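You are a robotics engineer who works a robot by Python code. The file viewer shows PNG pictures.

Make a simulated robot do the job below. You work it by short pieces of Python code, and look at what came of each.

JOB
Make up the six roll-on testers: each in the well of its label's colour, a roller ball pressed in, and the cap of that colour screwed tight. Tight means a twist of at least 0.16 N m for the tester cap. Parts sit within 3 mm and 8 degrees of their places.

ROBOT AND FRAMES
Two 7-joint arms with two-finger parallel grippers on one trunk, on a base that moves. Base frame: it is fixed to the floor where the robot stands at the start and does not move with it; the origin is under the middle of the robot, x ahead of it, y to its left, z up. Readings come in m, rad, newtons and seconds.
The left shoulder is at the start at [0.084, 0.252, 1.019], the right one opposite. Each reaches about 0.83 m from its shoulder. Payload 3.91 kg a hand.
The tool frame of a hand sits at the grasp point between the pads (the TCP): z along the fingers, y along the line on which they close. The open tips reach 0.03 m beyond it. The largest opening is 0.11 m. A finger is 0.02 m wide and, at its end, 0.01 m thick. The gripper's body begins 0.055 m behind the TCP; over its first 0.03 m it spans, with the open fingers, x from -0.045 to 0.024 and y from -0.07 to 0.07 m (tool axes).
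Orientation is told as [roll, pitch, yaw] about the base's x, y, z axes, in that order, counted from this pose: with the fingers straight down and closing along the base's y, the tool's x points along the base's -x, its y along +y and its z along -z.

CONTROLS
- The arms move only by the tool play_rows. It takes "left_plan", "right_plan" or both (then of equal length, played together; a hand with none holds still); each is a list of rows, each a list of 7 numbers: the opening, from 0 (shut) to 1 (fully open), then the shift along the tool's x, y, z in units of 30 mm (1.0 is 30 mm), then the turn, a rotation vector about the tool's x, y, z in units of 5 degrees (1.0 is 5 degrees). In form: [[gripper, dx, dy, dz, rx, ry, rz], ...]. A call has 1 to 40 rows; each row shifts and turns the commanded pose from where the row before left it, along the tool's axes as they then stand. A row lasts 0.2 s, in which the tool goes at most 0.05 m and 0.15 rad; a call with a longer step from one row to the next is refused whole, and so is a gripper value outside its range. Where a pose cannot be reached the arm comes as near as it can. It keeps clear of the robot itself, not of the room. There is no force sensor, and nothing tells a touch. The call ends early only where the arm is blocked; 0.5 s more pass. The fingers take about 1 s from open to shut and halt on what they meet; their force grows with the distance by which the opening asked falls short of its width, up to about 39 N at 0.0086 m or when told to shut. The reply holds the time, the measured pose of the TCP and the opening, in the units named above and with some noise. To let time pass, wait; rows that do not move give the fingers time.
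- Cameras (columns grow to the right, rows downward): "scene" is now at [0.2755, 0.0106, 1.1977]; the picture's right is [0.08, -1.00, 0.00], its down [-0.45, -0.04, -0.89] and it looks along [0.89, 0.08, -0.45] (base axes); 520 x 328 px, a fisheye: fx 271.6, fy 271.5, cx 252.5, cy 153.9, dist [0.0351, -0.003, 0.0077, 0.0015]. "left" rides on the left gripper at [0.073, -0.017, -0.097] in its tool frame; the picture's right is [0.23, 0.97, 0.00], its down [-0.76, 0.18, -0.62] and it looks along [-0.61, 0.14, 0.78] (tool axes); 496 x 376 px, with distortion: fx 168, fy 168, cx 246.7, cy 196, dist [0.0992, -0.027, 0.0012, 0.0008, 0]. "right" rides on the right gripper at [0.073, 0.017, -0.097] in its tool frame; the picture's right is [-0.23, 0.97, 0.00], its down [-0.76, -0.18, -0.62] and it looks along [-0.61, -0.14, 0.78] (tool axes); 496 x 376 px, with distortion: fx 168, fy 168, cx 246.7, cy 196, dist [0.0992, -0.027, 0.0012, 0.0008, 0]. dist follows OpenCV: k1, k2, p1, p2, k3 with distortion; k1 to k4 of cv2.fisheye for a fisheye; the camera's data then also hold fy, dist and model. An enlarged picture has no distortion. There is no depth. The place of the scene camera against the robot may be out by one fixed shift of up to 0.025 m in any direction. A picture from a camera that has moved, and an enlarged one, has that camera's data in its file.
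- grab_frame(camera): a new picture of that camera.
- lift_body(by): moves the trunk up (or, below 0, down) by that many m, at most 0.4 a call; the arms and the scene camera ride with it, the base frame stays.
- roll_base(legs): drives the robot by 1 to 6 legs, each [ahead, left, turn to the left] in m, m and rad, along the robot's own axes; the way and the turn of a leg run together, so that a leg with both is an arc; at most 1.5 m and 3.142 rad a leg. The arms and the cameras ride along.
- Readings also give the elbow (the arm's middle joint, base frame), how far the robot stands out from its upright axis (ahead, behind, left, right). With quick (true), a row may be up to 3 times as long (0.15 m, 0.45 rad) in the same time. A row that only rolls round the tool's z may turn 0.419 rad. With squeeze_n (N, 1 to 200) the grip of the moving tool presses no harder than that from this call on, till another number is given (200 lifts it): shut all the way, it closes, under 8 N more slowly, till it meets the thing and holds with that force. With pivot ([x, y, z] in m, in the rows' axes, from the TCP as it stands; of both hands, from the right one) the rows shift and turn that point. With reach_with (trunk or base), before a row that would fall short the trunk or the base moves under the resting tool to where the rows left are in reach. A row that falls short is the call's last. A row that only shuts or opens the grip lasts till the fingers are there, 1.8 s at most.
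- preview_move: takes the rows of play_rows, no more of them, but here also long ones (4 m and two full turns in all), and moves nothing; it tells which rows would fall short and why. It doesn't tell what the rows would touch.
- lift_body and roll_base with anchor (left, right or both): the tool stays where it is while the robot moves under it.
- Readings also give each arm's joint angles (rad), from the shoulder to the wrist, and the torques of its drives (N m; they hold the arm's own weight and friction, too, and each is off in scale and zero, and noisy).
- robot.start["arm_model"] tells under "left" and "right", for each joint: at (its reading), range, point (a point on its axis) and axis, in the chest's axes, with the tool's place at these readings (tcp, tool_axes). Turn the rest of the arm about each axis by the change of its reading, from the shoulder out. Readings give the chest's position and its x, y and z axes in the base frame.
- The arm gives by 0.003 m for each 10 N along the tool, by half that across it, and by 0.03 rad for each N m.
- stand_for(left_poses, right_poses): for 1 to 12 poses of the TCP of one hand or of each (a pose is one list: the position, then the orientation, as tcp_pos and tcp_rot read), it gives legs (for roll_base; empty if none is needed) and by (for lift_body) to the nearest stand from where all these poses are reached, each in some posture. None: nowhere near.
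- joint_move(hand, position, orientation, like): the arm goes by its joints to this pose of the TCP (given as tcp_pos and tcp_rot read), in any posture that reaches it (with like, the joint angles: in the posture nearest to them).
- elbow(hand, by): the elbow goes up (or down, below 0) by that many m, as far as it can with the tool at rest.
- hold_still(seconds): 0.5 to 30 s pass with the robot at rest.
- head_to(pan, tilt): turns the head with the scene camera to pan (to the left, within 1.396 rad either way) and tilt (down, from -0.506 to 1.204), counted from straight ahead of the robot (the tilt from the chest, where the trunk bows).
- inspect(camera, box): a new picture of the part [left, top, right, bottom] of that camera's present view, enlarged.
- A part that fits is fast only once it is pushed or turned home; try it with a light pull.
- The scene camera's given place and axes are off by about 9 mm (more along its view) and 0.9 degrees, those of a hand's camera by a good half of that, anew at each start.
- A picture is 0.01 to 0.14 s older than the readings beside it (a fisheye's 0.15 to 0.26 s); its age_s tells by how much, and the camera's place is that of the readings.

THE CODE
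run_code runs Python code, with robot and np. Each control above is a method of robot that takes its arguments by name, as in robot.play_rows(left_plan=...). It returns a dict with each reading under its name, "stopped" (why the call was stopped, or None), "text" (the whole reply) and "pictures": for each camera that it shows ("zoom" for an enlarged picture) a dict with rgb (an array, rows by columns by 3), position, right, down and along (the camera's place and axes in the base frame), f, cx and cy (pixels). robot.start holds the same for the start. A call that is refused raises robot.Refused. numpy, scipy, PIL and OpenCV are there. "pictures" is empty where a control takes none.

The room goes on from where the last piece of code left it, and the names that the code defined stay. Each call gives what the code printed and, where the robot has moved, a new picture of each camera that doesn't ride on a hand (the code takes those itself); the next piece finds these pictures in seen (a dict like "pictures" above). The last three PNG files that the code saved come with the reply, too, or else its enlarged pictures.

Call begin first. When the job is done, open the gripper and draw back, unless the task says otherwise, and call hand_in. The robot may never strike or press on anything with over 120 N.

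Request:
begin()

```text
The code runs in /workdir/runs/start0.
clock: 0.0
left_tcp_pos: [0.4941, 0.3465, 1.1371]
left_tcp_rot: [-0.002, -0.002, -0.001]
left_grip_width: 0.1101
left_joint angles: [2.96, 0.86, -1.789, 1.44, 2.039, -2.011, 0.63]
left_joint torques: [14.96, -6.7, 5.54, -2.78, 0.0, -0.01, -0.19]
left_elbow: [0.2566, 0.4857, 1.1834]
right_tcp_pos: [0.358, -0.0692, 1.0965]
right_tcp_rot: [-0.001, -0.001, 0.0]
right_grip_width: 0.11
right_joint angles: [2.524, 0.351, -1.072, 1.888, -1.018, 2.011, -1.393]
right_joint torques: [13.93, 1.06, 5.91, -1.98, 0.04, 0.0, 0.0]
right_elbow: [0.3792, -0.3435, 1.1408]
trunk travel left (down, up): [-0.279, 0.235]
robot x, y, heading: [-0.0011, 0.0031, -0.001]
stands out: [0.546, 0.318, 0.557, 0.411]
chest position: [0.0679, -0.0003, 1.0316]
chest axes: [[0.8222, 0.0, -0.5692], [0.0, 1.0, 0.0], [0.5692, 0.0, 0.8222]]
head pan, tilt: [0.084, 0.469]
at 0 s; pictures: scene
```

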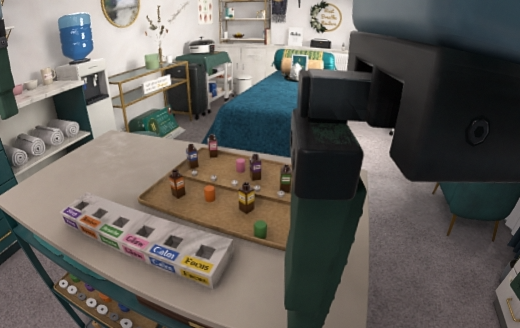

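```python
import json
from PIL import Image
print({k:(v if k!='pictures' else list(v.keys())) for k,v in robot.start.items()})
for c in ['left','right']:
    r=robot.grab_frame(camera=c)
    p=r['pictures'][c]
    print({k:v for k,v in p.items() if k!='rgb'})
    Image.fromarray(p['rgb']).resize((992,752)).save(f'{c}.png')
print(r['text'])
```

```text
{'stopped': None, 'text': 'clock: 0.0\nleft_tcp_pos: [0.4941, 0.3465, 1.1371]\nleft_tcp_rot: [-0.002, -0.002, -0.001]\nleft_grip_width: 0.1101\nleft_joint angles: [2.96, 0.86, -1.789, 1.44, 2.039, -2.011, 0.63]\nleft_joint torques: [14.96, -6.7, 5.54, -2.78, 0.0, -0.01, -0.19]\nleft_elbow: [0.2566, 0.4857, 1.1834]\nright_tcp_pos: [0.358, -0.0692, 1.0965]\nright_tcp_rot: [-0.001, -0.001, 0.0]\nright_grip_width: 0.11\nright_joint angles: [2.524, 0.351, -1.072, 1.888, -1.018, 2.011, -1.393]\nright_joint torques: [13.93, 1.06, 5.91, -1.98, 0.04, 0.0, 0.0]\nright_elbow: [0.3792, -0.3435, 1.1408]\ntrunk travel left (down, up): [-0.279, 0.235]\nrobot x, y, heading: [-0.0011, 0.0031, -0.001]\nstands out: [0.546, 0.318, 0.557, 0.411]\nchest position: [0.0679, -0.0003, 1.0316]\nchest axes: [[0.8222, 0.0, -0.5692], [0.0, 1.0, 0.0], [0.5692, 0.0, 0.8222]]\nhead pan, tilt: [0.084, 0.469]', 'clock': 0.0, 'left_tcp_pos': [0.4941, 0.3465, 1.1371], 'left_tcp_rot': [-0.002, -0.002, -0.001], 'left_grip_width': 0.1101, 'left_joint angles': [2.96, 0.86, -1.789, 1.44, 2.039, -2.011, 0.63], 'left_joint torques': [14.96, -6.7, 5.54, -2.78, 0.0, -0.01, -0.19], 'left_elbow': [0.2566, 0.4857, 1.1834], 'right_tcp_pos': [0.358, -0.0692, 1.0965], 'right_tcp_rot': [-0.001, -0.001, 0.0], 'right_grip_width': 0.11, 'right_joint angles': [2.524, 0.351, -1.072, 1.888, -1.018, 2.011, -1.393], 'right_joint torques': [13.93, 1.06, 5.91, -1.98, 0.04, 0.0, 0.0],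 'right_elbow': [0.3792, -0.3435, 1.1408], 'trunk travel left (down, up)': [-0.279, 0.235], 'robot x, y, heading': [-0.0011, 0.0031, -0.001], 'stands out': [0.546, 0.318, 0.557, 0.411], 'chest position': [0.0679, -0.0003, 1.0316], 'chest axes': [[0.8222, 0.0, -0.5692], [0.0, 1.0, 0.0], [0.5692, 0.0, 0.8222]], 'head pan, tilt': [0.084, 0.469], 'pictures': ['scene', 'right', 'left'], 'arm_model': {'left': {'at': [2.96008, 0.85992, -1.78844, 1.43937, 2.03924, -2.0101, 0.62971], 'range': [[-1.15192, 2.96706], [-0.40143, 2.56563], [-2.56563, 2.56563], [0.03491, 2.51327], [-2.86234, 2.86234], [-2.00713, 2.00713], [-3.00197, 3.00197]], 'point': [[0.02, 0.182, 0.0], [0.02, 0.252, 0.0], [0.0318, 0.3277, 0.0641], [0.0696, 0.4851, 0.2343], [0.107, 0.4578, 0.326], [0.1818, 0.3466, 0.4862], [0.2132, 0.3465, 0.441]], 'axis': [[0.0, -1.0, 0.0], [-0.9836, 0.0, 0.1805], [-0.1178, -0.7578, -0.6418], [0.9308, 0.1409, -0.3372], [-0.3584, 0.5324, -0.7669], [-0.4841, -0.8084, -0.335], [-0.5701, 0.001, 0.8216]], 'slides': [False, False, False, False, False, False, False], 'tcp': [0.2901, 0.3464, 0.3301], 'tool_axes': [[-0.8216, -0.0003, -0.5701], [0.0003, 1.0, -0.0009], [0.5701, -0.001, -0.8216]]}, 'right': {'at': [2.52357, 0.35029, -1.07233, 1.8888, -1.01805, 2.00992, -1.39225], 'range': [[-1.15192, 2.96706], [-0.40143, 2.56563], [-2.56563, 2.56563], [0.03491, 2.51327], [-2.86234, 2.86234], [-2.00713, 2.00713], [-3.00197, 3.00197]], 'point': [[0.02, -0.182, 0.0], [0.02, -0.252, 0.0], [0.0743, -0.2863, 0.0764], [0.1947, -0.3415, 0.2704], [0.1714, -0.2559, 0.3224], [0.0932, -0.0698, 0.3762], [0.1245, -0.0699, 0.331]], 'axis': [[0.0, -1.0, 0.0], [0.815, 0.0, -0.5795], [0.5443, -0.3432, 0.7655], [-0.8109, -0.449, 0.3753], [-0.3743, 0.8909, 0.2572], [-0.8086, -0.1778, -0.5608], [0.57, -0.0006, -0.8216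]], 'slides': [False, False, False, False, False, False, False], 'tcp': [0.2015, -0.0699, 0.2201], 'tool_axes': [[-0.8216, -0.0003, -0.57], [0.0001, 1.0, -0.0006], [0.57, -0.0006, -0.8216]]}}}
{'position': array([0.422 , 0.3302, 1.2334]), 'right': array([-0.2284,  0.9736, -0.001 ]), 'down': array([0.7606, 0.1791, 0.6241]), 'along': array([ 0.6077,  0.1418, -0.7814]), 'f': 168.0, 'cx': 246.7, 'cy': 196.0, 'fy': 168.0, 'dist': array([ 0.0992, -0.027 ,  0.0012,  0.0008,  0.    ]), 'model': 'radial', 'age_s': 0.116}
{'position': array([ 0.2839, -0.0534,  1.1956]), 'right': array([2.277e-01, 9.737e-01, 4.000e-04]), 'down': array([ 0.761 , -0.1782,  0.6238]), 'along': array([ 0.6074, -0.1418, -0.7817]), 'f': 168.0, 'cx': 246.7, 'cy': 196.0, 'fy': 168.0, 'dist': array([ 0.0992, -0.027 ,  0.0012,  0.0008,  0.    ]), 'model': 'radial', 'age_s': 0.107}
taken
at 0 s; pictures: left.png, right.png
```

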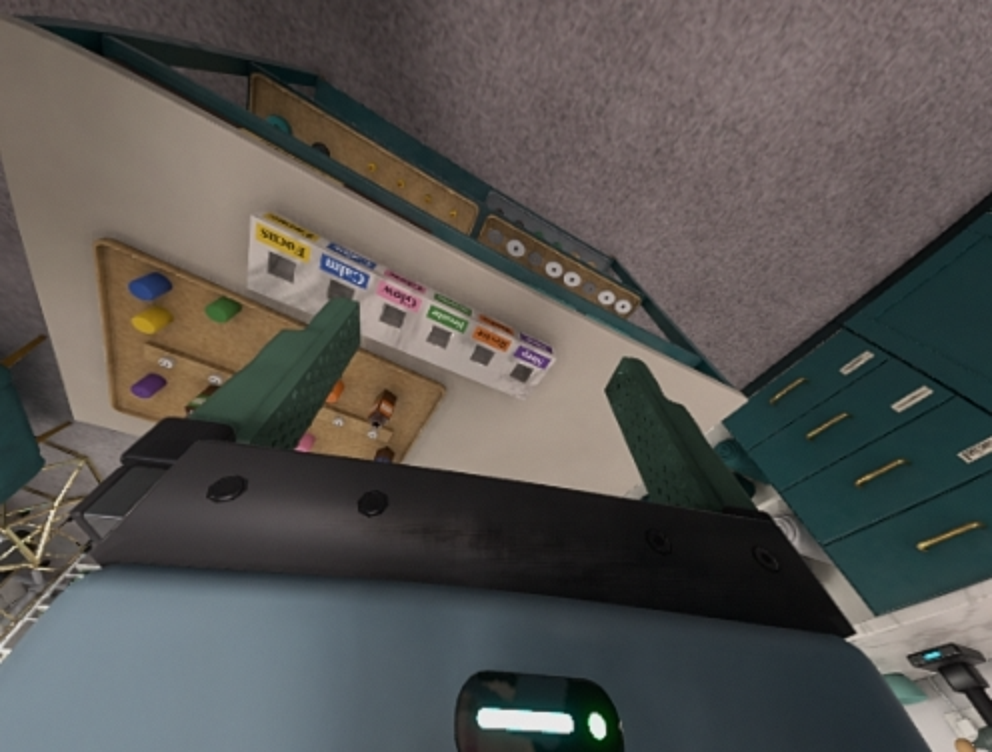

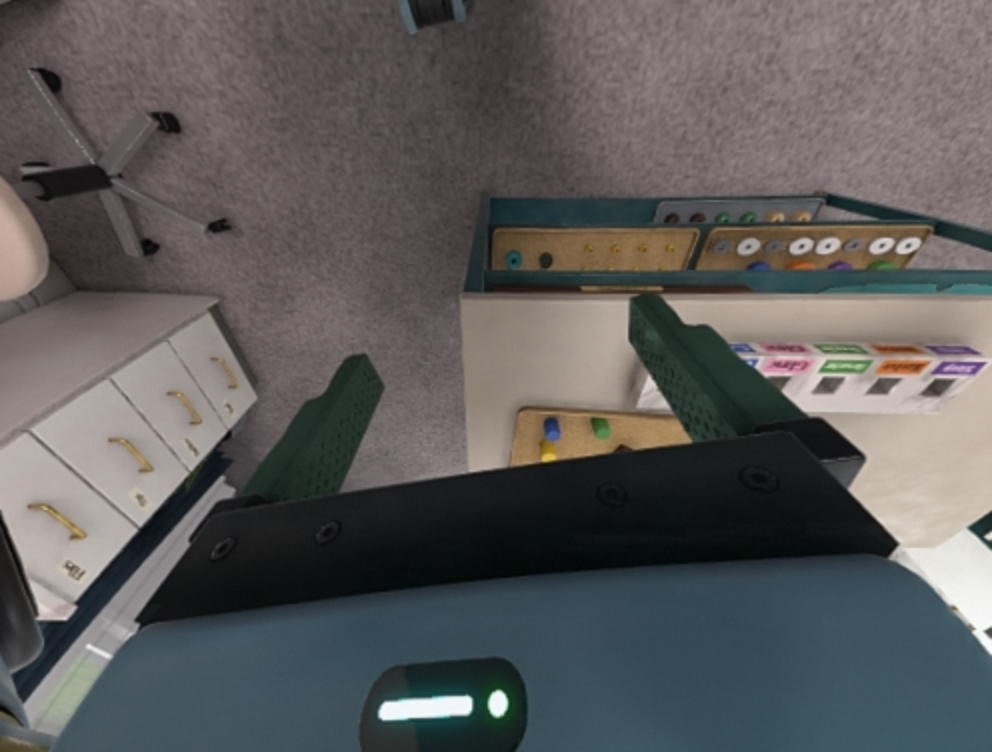

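```python
import cv2
from scipy.spatial.transform import Rotation as Rot
R0=np.diag([-1.,1,-1])
def rpy2R(r): return Rot.from_euler('xyz',r).as_matrix()@R0
def R2rpy(R): return Rot.from_matrix(R@R0.T).as_euler('xyz')
last={'r':robot.start}
def upd(r):
    if 'left_tcp_pos' in r: last['r']=r
    return r
def pose(h,r=None):
    r=r or last['r']
    return np.array(r[h+'_tcp_pos']), rpy2R(r[h+'_tcp_rot'])
def Kof(p): return np.array([[p['f'],0,p['cx']],[0,p.get('fy',p['f']),p['cy']],[0,0,1.]])
def Rcam(p): return np.array([p['right'],p['down'],p['along']],float)  # rows
def ray(p,u,v):
    K=Kof(p); pt=np.array([[[u,v]]],float)
    m=p.get('model'); d=p.get('dist')
    if d is None: n=np.array([(u-K[0,2])/K[0,0],(v-K[1,2])/K[1,1]])
    elif m=='fisheye': n=cv2.fisheye.undistortPoints(pt,K,np.array(d,float))[0,0]
    else: n=cv2.undistortPointsIter(pt,K,np.array(d,float),None,None,(3,100,1e-9))[0,0]
    w=Rcam(p).T@np.array([n[0],n[1],1.]); return np.array(p['position'],float), w/np.linalg.norm(w)
def onz(p,u,v,z):
    o,w=ray(p,u,v); return o+w*(z-o[2])/w[2]
def proj(p,X):
    X=np.atleast_2d(np.array(X,float)); c=(X-np.array(p['position']))@Rcam(p).T
    K=Kof(p); m=p.get('model'); d=p.get('dist')
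    if d is None: return np.c_[c[:,0]/c[:,2]*K[0,0]+K[0,2],c[:,1]/c[:,2]*K[1,1]+K[1,2]]
    if m=='fisheye': return cv2.fisheye.projectPoints(c[None],np.zeros(3),np.zeros(3),K,np.array(d,float))[0][0]
    return cv2.projectPoints(c,np.zeros(3),np.zeros(3),K,np.array(d,float))[0][:,0]
def tri(rays):
    A=np.zeros((3,3));b=np.zeros(3)
    for o,w in rays:
        M=np.eye(3)-np.outer(w,w);A+=M;b+=M@o
    X=np.linalg.solve(A,b)
    return X,[float(np.linalg.norm((np.eye(3)-np.outer(w,w))@(X-o))) for o,w in rays]
def save(p,name,s=1):
    im=Image.fromarray(p['rgb'] if isinstance(p,dict) else p)
    if s!=1: im=im.resize((int(im.width*s),int(im.height*s)),Image.BICUBIC)
    im.save(name+'.png')
r=robot.inspect(camera='scene',box=[40,110,300,300])
print(r.keys()); z=r['pictures']['zoom']; print({k:v for k,v in z.items() if k!='rgb'}, z['rgb'].shape)
print({k:v for k,v in robot.start['pictures']['scene'].items() if k!='rgb'})
save(z,'z')
```

```text
dict_keys(['stopped', 'text', '1.50 times; it has an f, cx and cy of its own', 'pictures'])
{'position': array([0.2755, 0.0106, 1.1977]), 'right': array([ 0.0845, -0.9964,  0.    ]), 'down': array([-0.4507, -0.0382, -0.8919]), 'along': array([ 0.8887,  0.0754, -0.4523]), 'f': 408.1, 'cx': 440.8, 'cy': 149.2, 'age_s': 0.213} (520, 520, 3)
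{'position': array([0.2755, 0.0106, 1.1977]), 'right': array([ 0.0845, -0.9964,  0.    ]), 'down': array([-0.4507, -0.0382, -0.8919]), 'along': array([ 0.8887,  0.0754, -0.4523]), 'f': 271.6, 'cx': 252.5, 'cy': 153.9, 'fy': 271.5, 'dist': array([ 0.0351, -0.003 ,  0.0077,  0.0015]), 'model': 'fisheye', 'age_s': 0.213}
at 0 s; pictures: z.png
```

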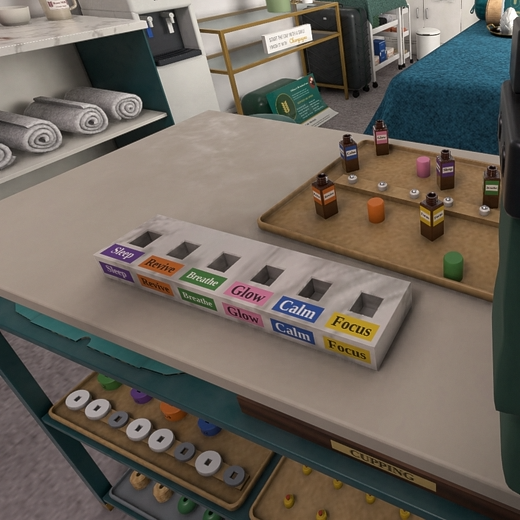

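```python
pl=robot.start['pictures']['left']; pr=robot.start['pictures']['right']
print(tri([ray(z,367,303),ray(pl,140.5,133.5)]))
print(tri([ray(z,145,238),ray(pl,260.5,187),ray(pr,470,193.5)]))
print(tri([ray(z,453,258),ray(pl,110,155),ray(pr,300,215)]))
def rows_to(p0,R0_,p1,R1,g,step=0.03,astep=0.12,nmin=1):
    dp=p1-p0; rv=Rot.from_matrix(R0_.T@R1).as_rotvec()
    n=max(nmin,int(np.ceil(np.linalg.norm(dp)/step-1e-9)),int(np.ceil(np.linalg.norm(rv)/astep-1e-9)))
    rows=[];R=R0_.copy();dR=Rot.from_rotvec(rv/n).as_matrix()
    for i in range(n):
        rows.append([float(g)]+list(map(float,R.T@dp/n/0.03))+list(map(float,np.degrees(rv/n)/5)))
        R=R@dR
    return rows
G={'left':1.0,'right':1.0}
def play(h,rows,**kw):
    out=None
    for i in range(0,len(rows),40):
        out=upd(robot.play_rows(**{h+'_plan':rows[i:i+40]},**kw))
        if out['stopped']: print('STOPPED',out['stopped']); break
    return out
def move(h,p1=None,R1=None,g=None,step=0.03,astep=0.12,nmin=1,quiet=False,**kw):
    p0,R0_=pose(h)
    p1=p0 if p1 is None else np.array(p1,float); R1=R0_ if R1 is None else R1
    if g is not None: G[h]=g
    out=play(h,rows_to(p0,R0_,p1,R1,G[h],step,astep,nmin),**kw)
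    p,R=pose(h)
    if not quiet: print(h,'at',p.round(4),'err mm',((p-p1)*1000).round(1),'ang',np.degrees(Rot.from_matrix(R@R1.T).as_rotvec()).round(2),'w',out[h+'_grip_width'])
    return out
r=move('right',[0.36,-0.28,1.10])
print(r['text']); print(r['pictures'].keys())
```

```text
(array([0.61128471, 0.123684  , 0.82580456]), [0.0031789584951114206, 0.003178958495111396])
(array([0.68295189, 0.43521689, 0.83802483]), [0.012131310030924783, 0.00495880313430729, 0.009516507786361574])
(array([0.70383495, 0.02812708, 0.80781956]), [0.005385863465634691, 0.002290221851432685, 0.0039053660930831596])
right at [ 0.3616 -0.2817  1.0992] err mm [ 1.6 -1.7 -0.8] ang [-0.    0.06  0.11] w 0.11
clock: 2.1
left_tcp_pos: [0.4941, 0.3466, 1.137]
left_tcp_rot: [-0.002, -0.002, -0.001]
left_grip_width: 0.1101
left_joint angles: [2.96, 0.86, -1.789, 1.44, 2.039, -2.009, 0.63]
left_joint torques: [15.34, -7.15, 5.47, -2.99, -0.04, -0.04, -0.15]
left_elbow: [0.2566, 0.4857, 1.1834]
right_tcp_pos: [0.3616, -0.2817, 1.0992]
right_tcp_rot: [-0.001, 0.0, 0.002]
right_grip_width: 0.11
right_joint angles: [2.813, 1.033, -1.403, 2.033, -0.902, 2.019, -1.955]
right_joint torques: [9.64, -4.56, 5.34, -2.74, -0.03, 0.07, 0.02]
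right_elbow: [0.2387, -0.5207, 1.1409]
right joints allow a turn about the tool's z of: [4.887, -1.047]
trunk travel left (down, up): [-0.279, 0.235]
robot x, y, heading: [-0.0011, 0.0031, -0.001]
stands out: [0.547, 0.318, 0.557, 0.593]
chest position: [0.068, -0.0003, 1.0318]
chest axes: [[0.8223, 0.0, -0.5691], [-0.0001, 1.0, 0.0], [0.5691, 0.0001, 0.8223]]
head pan, tilt: [0.084, 0.469]
dict_keys([])
at 2 s; pictures: scene
```

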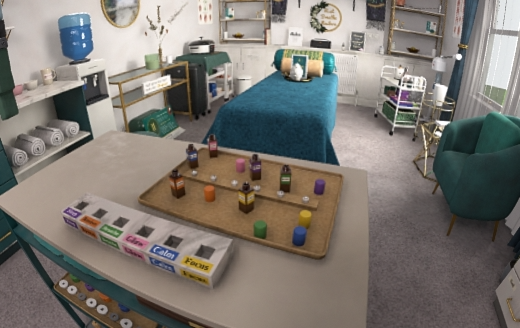

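```python
z1=robot.inspect(camera='scene',box=[160,125,260,225])['pictures']['zoom']; save(z1,'z1',2)
z2=robot.inspect(camera='scene',box=[235,150,335,250])['pictures']['zoom']; save(z2,'z2',2)
z3=robot.inspect(camera='scene',box=[150,215,240,305])['pictures']['zoom']; save(z3,'z3',2)
```

```text
at 2 s; pictures: z1.png, z2.png, z3.png
```

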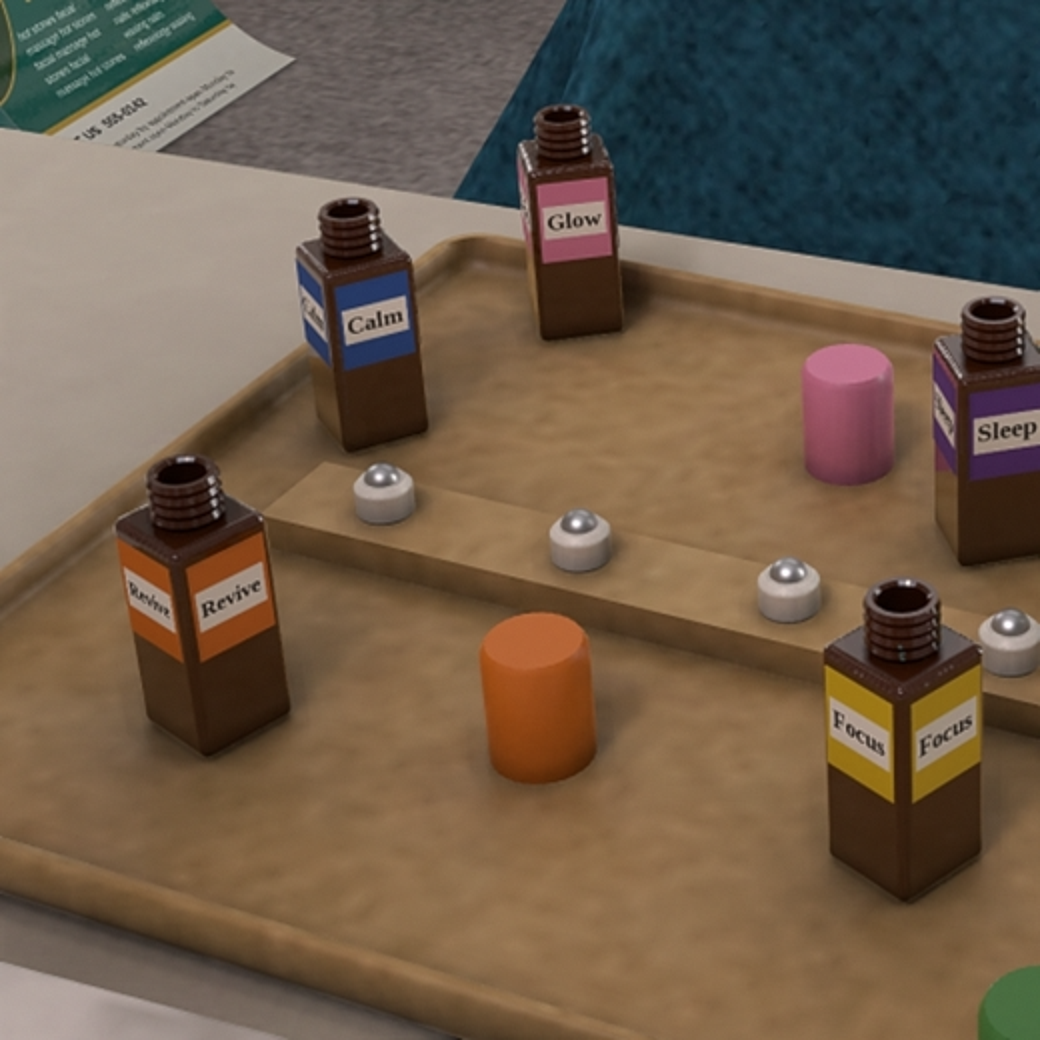

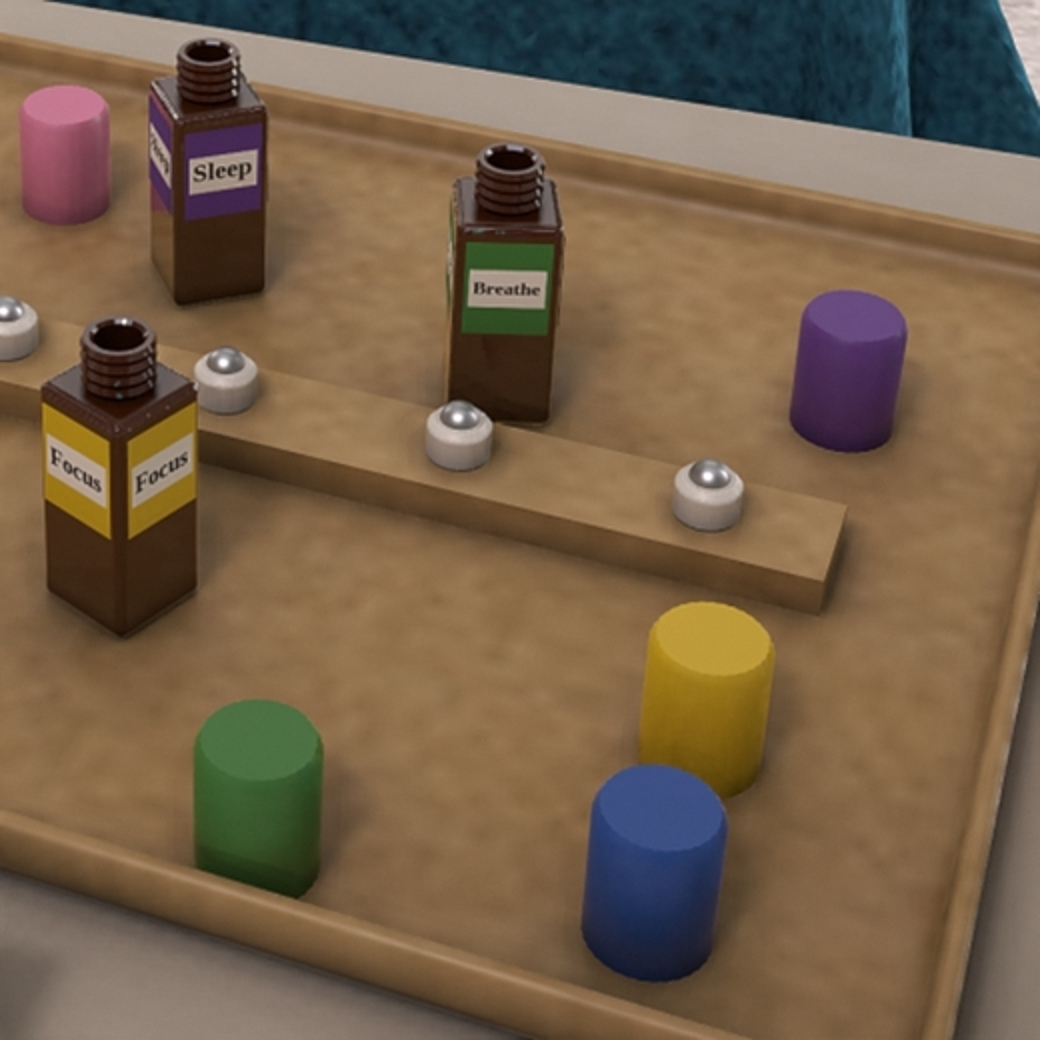

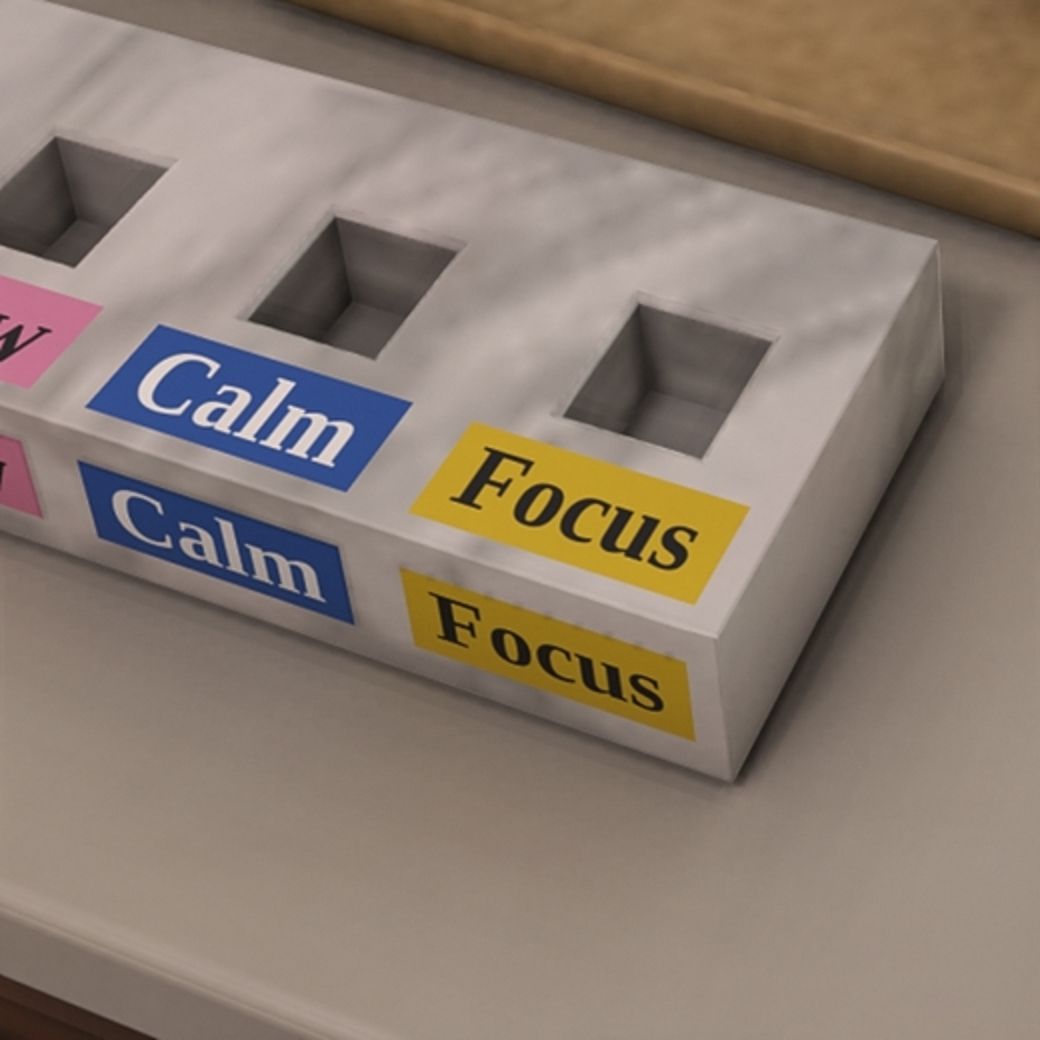

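```python
zt=0.795
pts={'revive_b':(z1,215,720),'calm_b':(z1,370,420),'glow_b':(z1,578,320),'focus_b':(z1,905,855),'sleep_b':(z2,210,275),'breathe_b':(z2,500,400),
'orange':(z1,543,752),'pink':(z1,850,462),'purple':(z2,842,422),'yellow':(z2,700,765),'blue':(z2,648,942),'green':(z2,257,865),'r0':(z1,385,545),'r5':(z2,705,550)}
P={}
for k,(p,u,v) in pts.items():
    P[k]=onz(p,u/2,v/2,zt); print(k,P[k].round(3))
for k,(u,v) in {'sleepw':(145,238),'focusw':(367,303)}.items():
    P[k]=onz(z,u,v,0.826); print(k,P[k].round(3))
sc=seen['scene']
for uv in [(0,208),(60,250),(180,300),(368,170),(365,320),(130,130)]: print(uv,onz(sc,*uv,0.79).round(3))
for uv in [(231,147),(490,150),(234,235)]: print(uv,onz(pr,*uv,0.79).round(3))
ps=[[*P[k][:2],0.86,0,0,-0.23] for k in ['glow_b','purple','blue','sleepw','focusw','calm_b']]
print(robot.stand_for(left_poses=ps)['text'])
print(robot.stand_for(right_poses=ps)['text'])
```

```text
revive_b [0.814 0.247 0.795]
calm_b [0.969 0.251 0.795]
glow_b [1.04  0.202 0.795]
focus_b [0.776 0.067 0.795]
sleep_b [0.918 0.056 0.795]
breathe_b [ 0.863 -0.025  0.795]
orange [0.808 0.161 0.795]
pink [0.956 0.102 0.795]
purple [ 0.86  -0.114  0.795]
yellow [ 0.727 -0.065  0.795]
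blue [ 0.674 -0.05   0.795]
green [0.689 0.029 0.795]
r0 [0.899 0.227 0.795]
r5 [ 0.803 -0.073  0.795]
sleepw [0.695 0.464 0.826]
focusw [0.607 0.124 0.826]
(0, 208) [0.659 0.797 0.79 ]
(60, 250) [0.574 0.462 0.79 ]
(180, 300) [0.519 0.155 0.79 ]
(368, 170) [ 0.996 -0.291  0.79 ]
(365, 320) [ 0.497 -0.154  0.79 ]
(130, 130) [1.261 0.629 0.79 ]
(231, 147) [ 0.438 -0.13   0.79 ]
(490, 150) [0.594 0.462 0.79 ]
(234, 235) [ 0.771 -0.216  0.79 ]
legs: [[0.225, 0.3, 0.0], [0.0, 0.0, -1.047]]
by: -0.1
legs: [[0.225, 0.225, 0.0], [0.0, 0.0, 1.047]]
by: -0.2
at 2 s; pictures: scene
```

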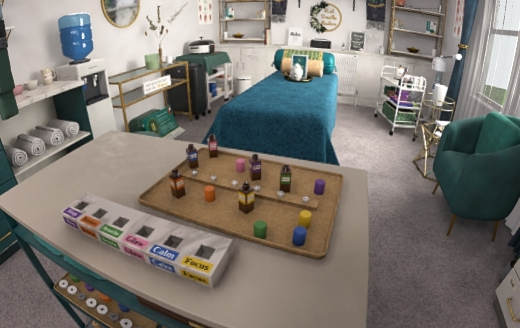

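```python
r=upd(robot.head_to(pan=0.0,tilt=1.2))
s=robot.grab_frame(camera='scene')['pictures']['scene']; save(s,'s',2)
print({k:v for k,v in s.items() if k!='rgb'})
p=robot.grab_frame(camera='right')['pictures']['right']; save(p,'r',2)
print(onz(pr,216,10,0.05))
```

```text
{'position': array([0.2203, 0.    , 1.1233]), 'right': array([-1.e-04, -1.e+00,  0.e+00]), 'down': array([-9.320e-01,  1.000e-04, -3.625e-01]), 'along': array([ 0.3625,  0.    , -0.932 ]), 'f': 271.6, 'cx': 252.5, 'cy': 153.9, 'fy': 271.5, 'dist': array([ 0.0351, -0.003 ,  0.0077,  0.0015]), 'model': 'fisheye', 'age_s': 0.192}
[ 0.10930013 -0.15330083  0.05      ]
at 4 s; pictures: scene, s.png, r.png
```

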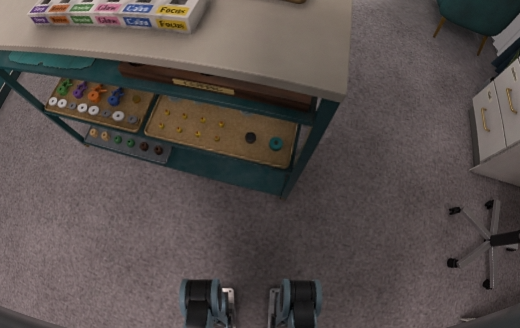

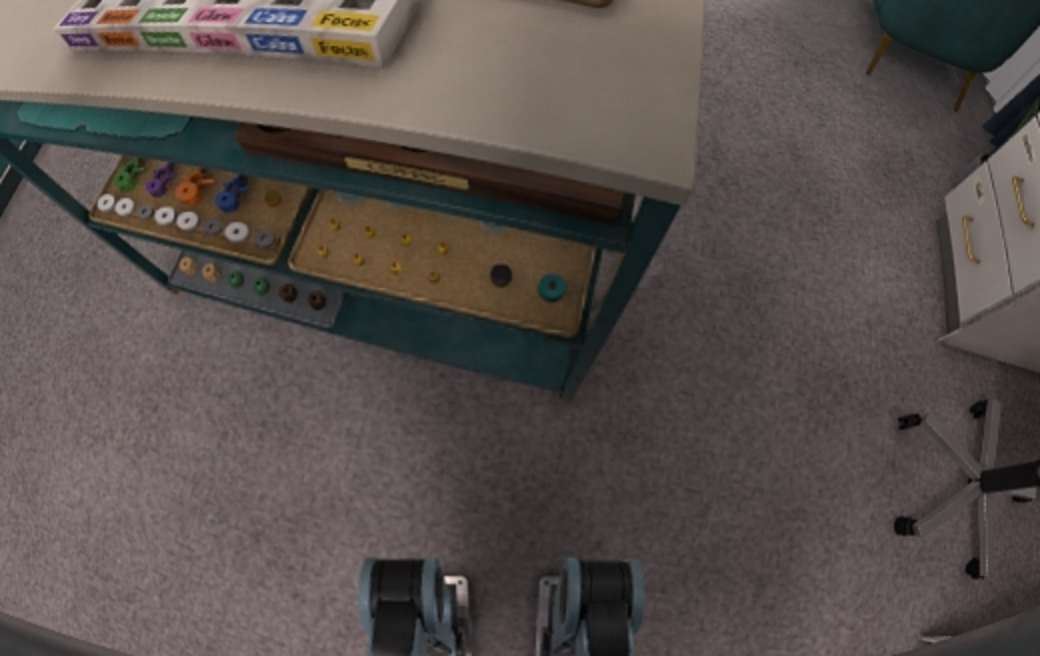

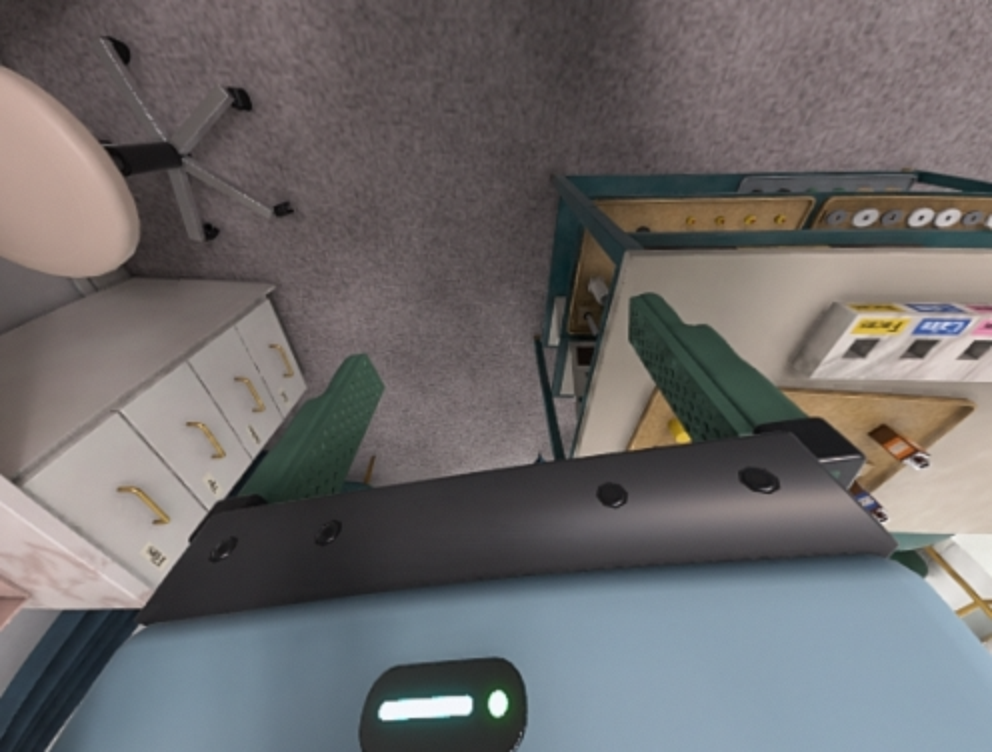

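```python
print(tri([ray(s,302,281),ray(pr,217,13)]))
for zz in [0,0.1,0.2,0.3,0.4,0.5]: print(zz,onz(s,302,280,zz).round(3),onz(pr,217,14,zz).round(3))
print('corner',tri([ray(s,346,94),ray(pr,231,147),ray(p,312,125)]))
print('foot',tri([ray(s,285,198),ray(pr,244,98),ray(p,277,88)]))
for uv in [(0,45),(100,51),(200,65),(346,94)]: print(onz(s,*uv,0.795).round(3))
print(onz(s,85,145,0).round(3),onz(s,285,198,0).round(3))
```

```text
(array([ 0.15445179, -0.12978511,  0.36195346]), [0.01012843235560078, 0.010128432355600797])
0 [ 0.114 -0.199  0.   ] [ 0.114 -0.157  0.   ]
0.1 [ 0.123 -0.181  0.1  ] [ 0.128 -0.149  0.1  ]
0.2 [ 0.133 -0.163  0.2  ] [ 0.143 -0.14   0.2  ]
0.3 [ 0.142 -0.146  0.3  ] [ 0.157 -0.131  0.3  ]
0.4 [ 0.152 -0.128  0.4  ] [ 0.171 -0.123  0.4  ]
0.5 [ 0.161 -0.11   0.5  ] [ 0.185 -0.114  0.5  ]
corner (array([ 0.44250116, -0.13950638,  0.78436337]), [0.008360527495741118, 0.008912525841796814, 0.007556819122199303])
foot (array([ 0.45800697, -0.12426125,  0.02137836]), [0.011561344189404509, 0.013313021026182455, 0.003234166233013966])
[0.634 0.617 0.795]
[0.549 0.277 0.795]
[0.497 0.082 0.795]
[ 0.445 -0.14   0.795]
[0.706 0.853 0.   ] [ 0.457 -0.137  0.   ]
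at 4 s; pictures: none, as the robot has not moved
```

```python
r=upd(robot.roll_base(legs=[[0,0,-0.235],[0.17,0.10,0]]))
print(r['text'])
s=robot.grab_frame(camera='scene')['pictures']['scene']; save(s,'s',2)
TH=-0.235
ps=[[*P[k][:2],0.86,0,0,TH] for k in ['glow_b','purple','blue','sleepw','focusw','calm_b']]
for q in ps: print(q, robot.stand_for(left_poses=[q])['text'].replace('\n',' '))
```

```text
clock: 6.4
left_tcp_pos: [0.752, 0.2779, 1.1363]
left_tcp_rot: [-0.002, 0.0, -0.236]
left_grip_width: 0.1101
left_joint angles: [2.96, 0.86, -1.789, 1.44, 2.039, -2.009, 0.63]
left_joint torques: [14.85, -6.63, 5.59, -2.64, -0.06, -0.06, -0.15]
left_elbow: [0.5514, 0.4674, 1.1873]
right_tcp_pos: [0.4738, -0.3013, 1.0992]
right_tcp_rot: [0.0, 0.001, -0.235]
right_grip_width: 0.11
right_joint angles: [2.813, 1.031, -1.401, 2.035, -0.902, 2.019, -1.951]
right_joint torques: [10.0, -4.48, 5.22, -2.64, 0.07, 0.04, 0.0]
right_elbow: [0.2975, -0.5081, 1.1414]
trunk travel left (down, up): [-0.279, 0.235]
robot x, y, heading: [0.1879, 0.0568, -0.236]
stands out: [0.547, 0.318, 0.557, 0.592]
chest position: [0.2553, 0.0416, 1.0317]
chest axes: [[0.7992, -0.1922, -0.5694], [0.2337, 0.9723, -0.0003], [0.5537, -0.1329, 0.822]]
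head pan, tilt: [0.0, 1.201]
[np.float64(1.039508622422935), np.float64(0.2022462382555614), 0.86, 0, 0, -0.235] legs: [[0.0, 0.225, 0.0], [0.0, 0.0, -1.047]] by: 0.0
[np.float64(0.8601503047055721), np.float64(-0.11420102982635934), 0.86, 0, 0, -0.235] legs: [[0.0, -0.075, 0.0], [0.0, 0.0, -0.524]] by: 0.0
[np.float64(0.6741443394778686), np.float64(-0.05036075439570795), 0.86, 0, 0, -0.235] legs: [] by: 0.0
[np.float64(0.694936072522877), np.float64(0.4644922126729656), 0.86, 0, 0, -0.235] legs: [] by: 0.0
[np.float64(0.6071912227844636), np.float64(0.12430785151007197), 0.86, 0, 0, -0.235] legs: [] by: 0.0
[np.float64(0.9687796903347996), np.float64(0.2513678462237179), 0.86, 0, 0, -0.235] legs: [[0.0, 0.15, 0.0], [0.0, 0.0, -0.524]] by: 0.0
at 6 s; pictures: scene, s.png
```

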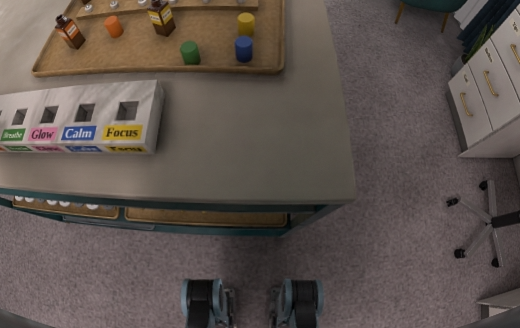

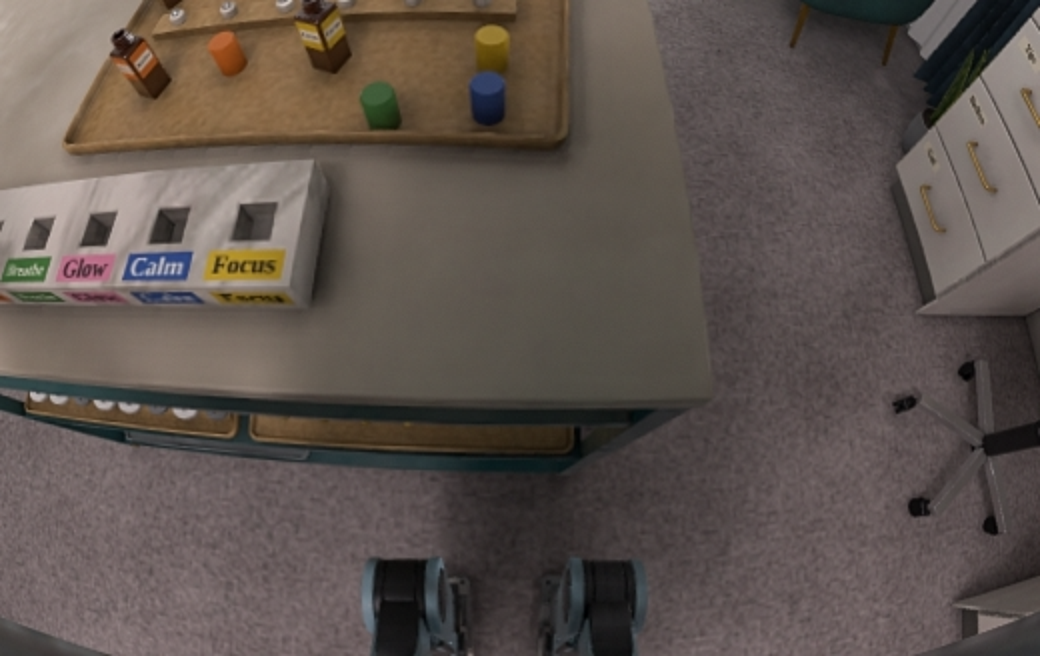

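```python
def Ry(yaw,pitch=0,roll=0): return rpy2R([roll,pitch,yaw])
upd(robot.head_to(pan=0.45,tilt=0.8))
r=move('left',[0.65,0.29,0.95],Ry(TH))
print(r['text'])
p=robot.grab_frame(camera='left')['pictures']['left']; save(p,'l',2)
q=robot.inspect(camera='left',box=[170,80,330,240])['pictures']['zoom']; save(q,'lz',2)
print({k:v for k,v in q.items() if k!='rgb'},q['rgb'].shape)
```

```text
left at [0.6488 0.2895 0.9492] err mm [-1.2 -0.5 -0.8] ang [-0.08 -0.1  -0.06] w 0.1101
clock: 9.6
left_tcp_pos: [0.6488, 0.2895, 0.9492]
left_tcp_rot: [-0.001, -0.002, -0.236]
left_grip_width: 0.1101
left_joint angles: [2.621, 1.281, -1.653, 2.213, 1.88, -1.768, 0.958]
left_joint torques: [11.3, -5.38, 6.17, -2.32, 0.08, -0.06, -0.22]
left_elbow: [0.5122, 0.5581, 1.072]
right_tcp_pos: [0.4735, -0.3011, 1.0995]
right_tcp_rot: [0.0, -0.001, -0.235]
right_grip_width: 0.11
right_joint angles: [2.813, 1.031, -1.401, 2.035, -0.902, 2.019, -1.951]
right_joint torques: [10.14, -4.53, 5.07, -2.5, 0.02, 0.02, 0.02]
right_elbow: [0.3039, -0.5085, 1.1401]
left joints allow a turn about the tool's z of: [4.014, -1.92]
trunk travel left (down, up): [-0.279, 0.235]
robot x, y, heading: [0.1884, 0.0569, -0.236]
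stands out: [0.444, 0.318, 0.631, 0.592]
chest position: [0.255, 0.0418, 1.032]
chest axes: [[0.7997, -0.1923, -0.5687], [0.2337, 0.9723, -0.0001], [0.553, -0.1328, 0.8225]]
head pan, tilt: [0.452, 0.799]
{'position': array([0.576 , 0.2913, 1.0472]), 'right': array([ 6.3e-03,  1.0e+00, -8.0e-04]), 'down': array([ 0.7813, -0.0045,  0.6241]), 'along': array([ 0.6241, -0.0046, -0.7814]), 'f': 405.1, 'cx': 240.6, 'cy': 269.8, 'age_s': 0.131} (375, 496, 3)
at 10 s; pictures: scene, l.png, lz.png
```

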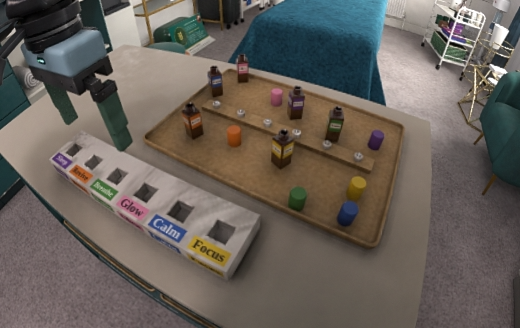

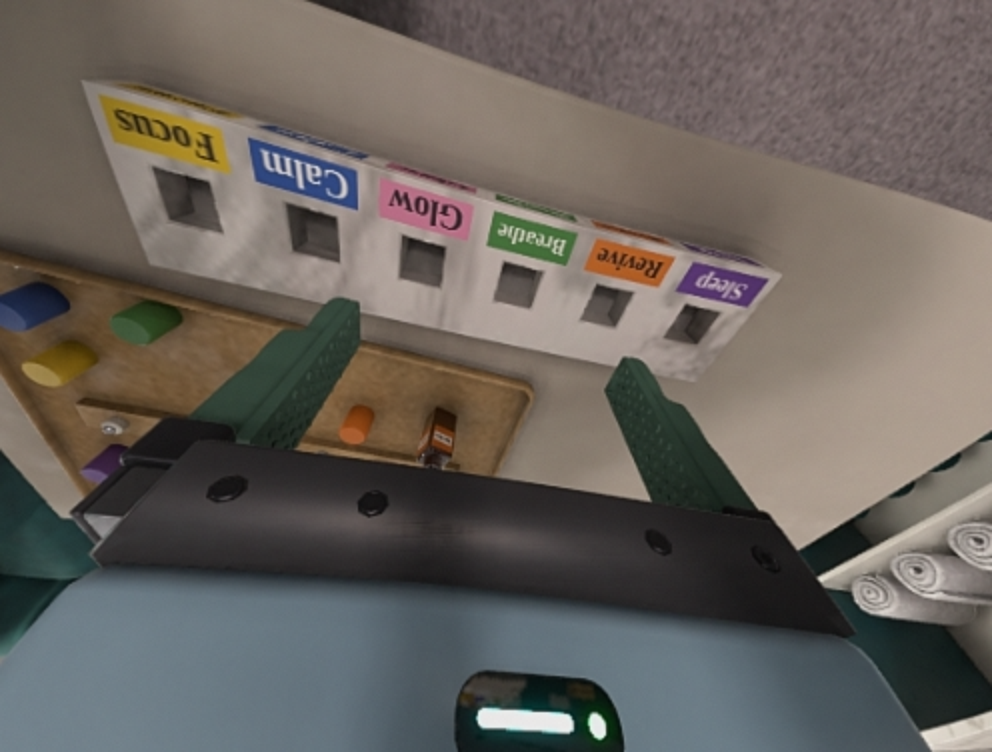

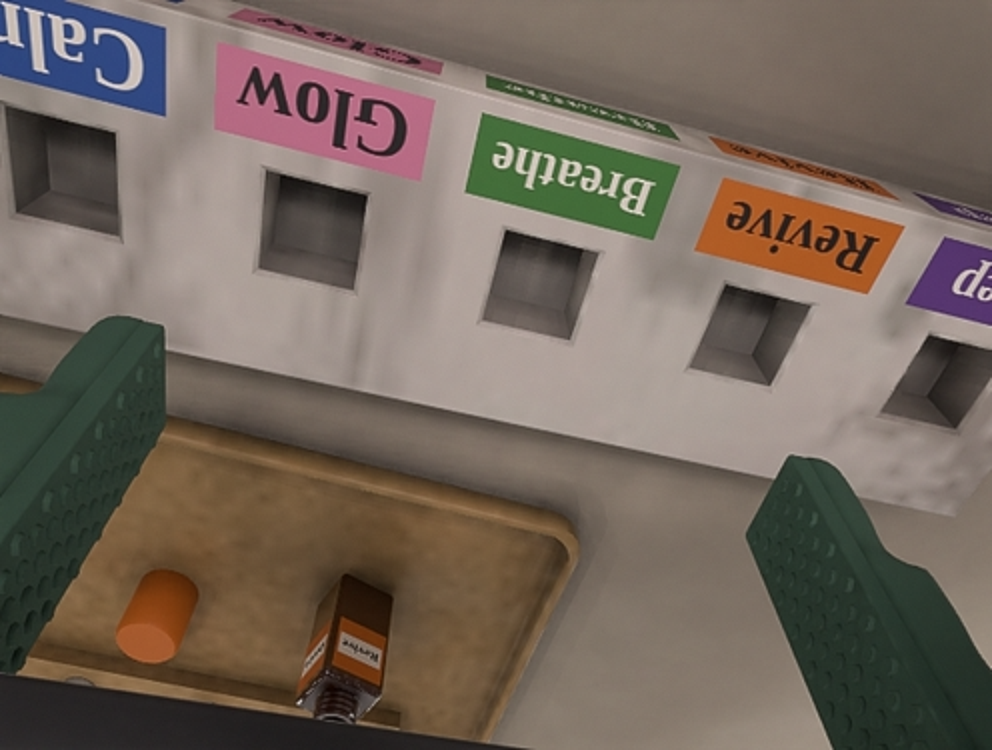

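```python
def full(cam): return robot.grab_frame(camera=cam)['pictures'][cam]
def zoomat(cam,X,half=40,p=None):
    p=p or full(cam); u,v=proj(p,X)[0]; H,W=p['rgb'].shape[:2]
    hw=half*(W/H if cam!='scene' else 1); hh=half
    u=min(max(u,hw),W-hw); v=min(max(v,hh),H-hh)
    return robot.inspect(camera=cam,box=[int(round(u-hw)),int(round(v-hh)),int(round(u+hw)),int(round(v+hh))])['pictures']['zoom']
eu=np.array([np.cos(TH),np.sin(TH),0]); ev=np.array([-np.sin(TH),np.cos(TH),0]); ez=np.array([0,0,1.])
C0=onz(q,205,85,0.826); print(C0)
views=[]
def shot():
    p=full('left'); zz=zoomat('left',C0,55,p); views.append(dict(z=zz,f=p,pose=pose('left'),j=last['r']['left_joint angles']))
shot()
cal=[(0,0,0.92,0,0,0),(-0.03,0.06,0.93,0,0,0),(0.03,-0.07,0.93,0,0,0),(0,0,1.0,0,0,0),
     (0,0,0.93,0.6,0,0),(0,0,0.93,1.3,0,0),(0,0,0.93,-0.6,0,0),(0,0,0.93,-1.3,0,0),
     (-0.03,0,0.94,0,-0.4,0),(0.0,0,0.94,0,0.2,0),(0,0.03,0.95,0,0,-0.35),(0,-0.03,0.95,0,0,0.35)]
for du,dv,zz,yw,pt,rl in cal:
    X=C0+eu*(du+0.01)+ev*dv; X[2]=zz
    r=move('left',X,Ry(TH+yw,pt,rl)); robot.hold_still(seconds=0.5); shot()
im=Image.new('RGB',(4*330,4*250))
for i,v in enumerate(views): im.paste(Image.fromarray(v['z']['rgb']).resize((330,250)),((i%4)*330,(i//4)*250))
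im.save('m.png')
```

```text
[0.63142898 0.27253663 0.826     ]
left at [0.6429 0.2717 0.9224] err mm [1.7 1.5 2.4] ang [-0.08 -0.1  -0.06] w 0.1101
left at [0.6247 0.3344 0.9303] err mm [-1.2 -1.1  0.3] ang [ 0.17 -0.04 -0.11] w 0.1101
left at [0.6546 0.1947 0.9284] err mm [ 0.6 -0.4 -1.6] ang [ 0.29 -0.01 -0.06] w 0.1101
left at [0.6395 0.2725 0.9999] err mm [-1.7  2.3 -0.1] ang [-0.03  0.12  0.17] w 0.1101
left at [0.6425 0.2679 0.9292] err mm [ 1.3 -2.3 -0.8] ang [0.02 0.26 0.29] w 0.1101
left at [0.6397 0.2716 0.931 ] err mm [-1.5  1.4  1. ] ang [-0.14 -0.38 -0.06] w 0.1101
left at [0.6419 0.2692 0.9293] err mm [ 0.7 -1.  -0.7] ang [-0.23  0.34 -0.34] w 0.1101
left at [0.6416 0.2721 0.9282] err mm [ 0.4  1.9 -1.8] ang [-0.12  0.05  0.23] w 0.1101
left at [0.6189 0.2752 0.9378] err mm [ 6.9 -2.  -2.2] ang [  4.76   3.8  -17.53] w 0.1101
left at [0.6432 0.2677 0.9414] err mm [ 2.  -2.5  1.4] ang [ 0.34 -0.02 -0.01] w 0.1101
left at [0.6479 0.3013 0.9489] err mm [-0.2  1.9 -1.1] ang [-0.7   0.05 -0.06] w 0.1101
left at [0.6348 0.2413 0.949 ] err mm [ 0.6  0.3 -1. ] ang [ 0.34 -0.55  0.06] w 0.1101
at 35 s; pictures: scene, m.png
```

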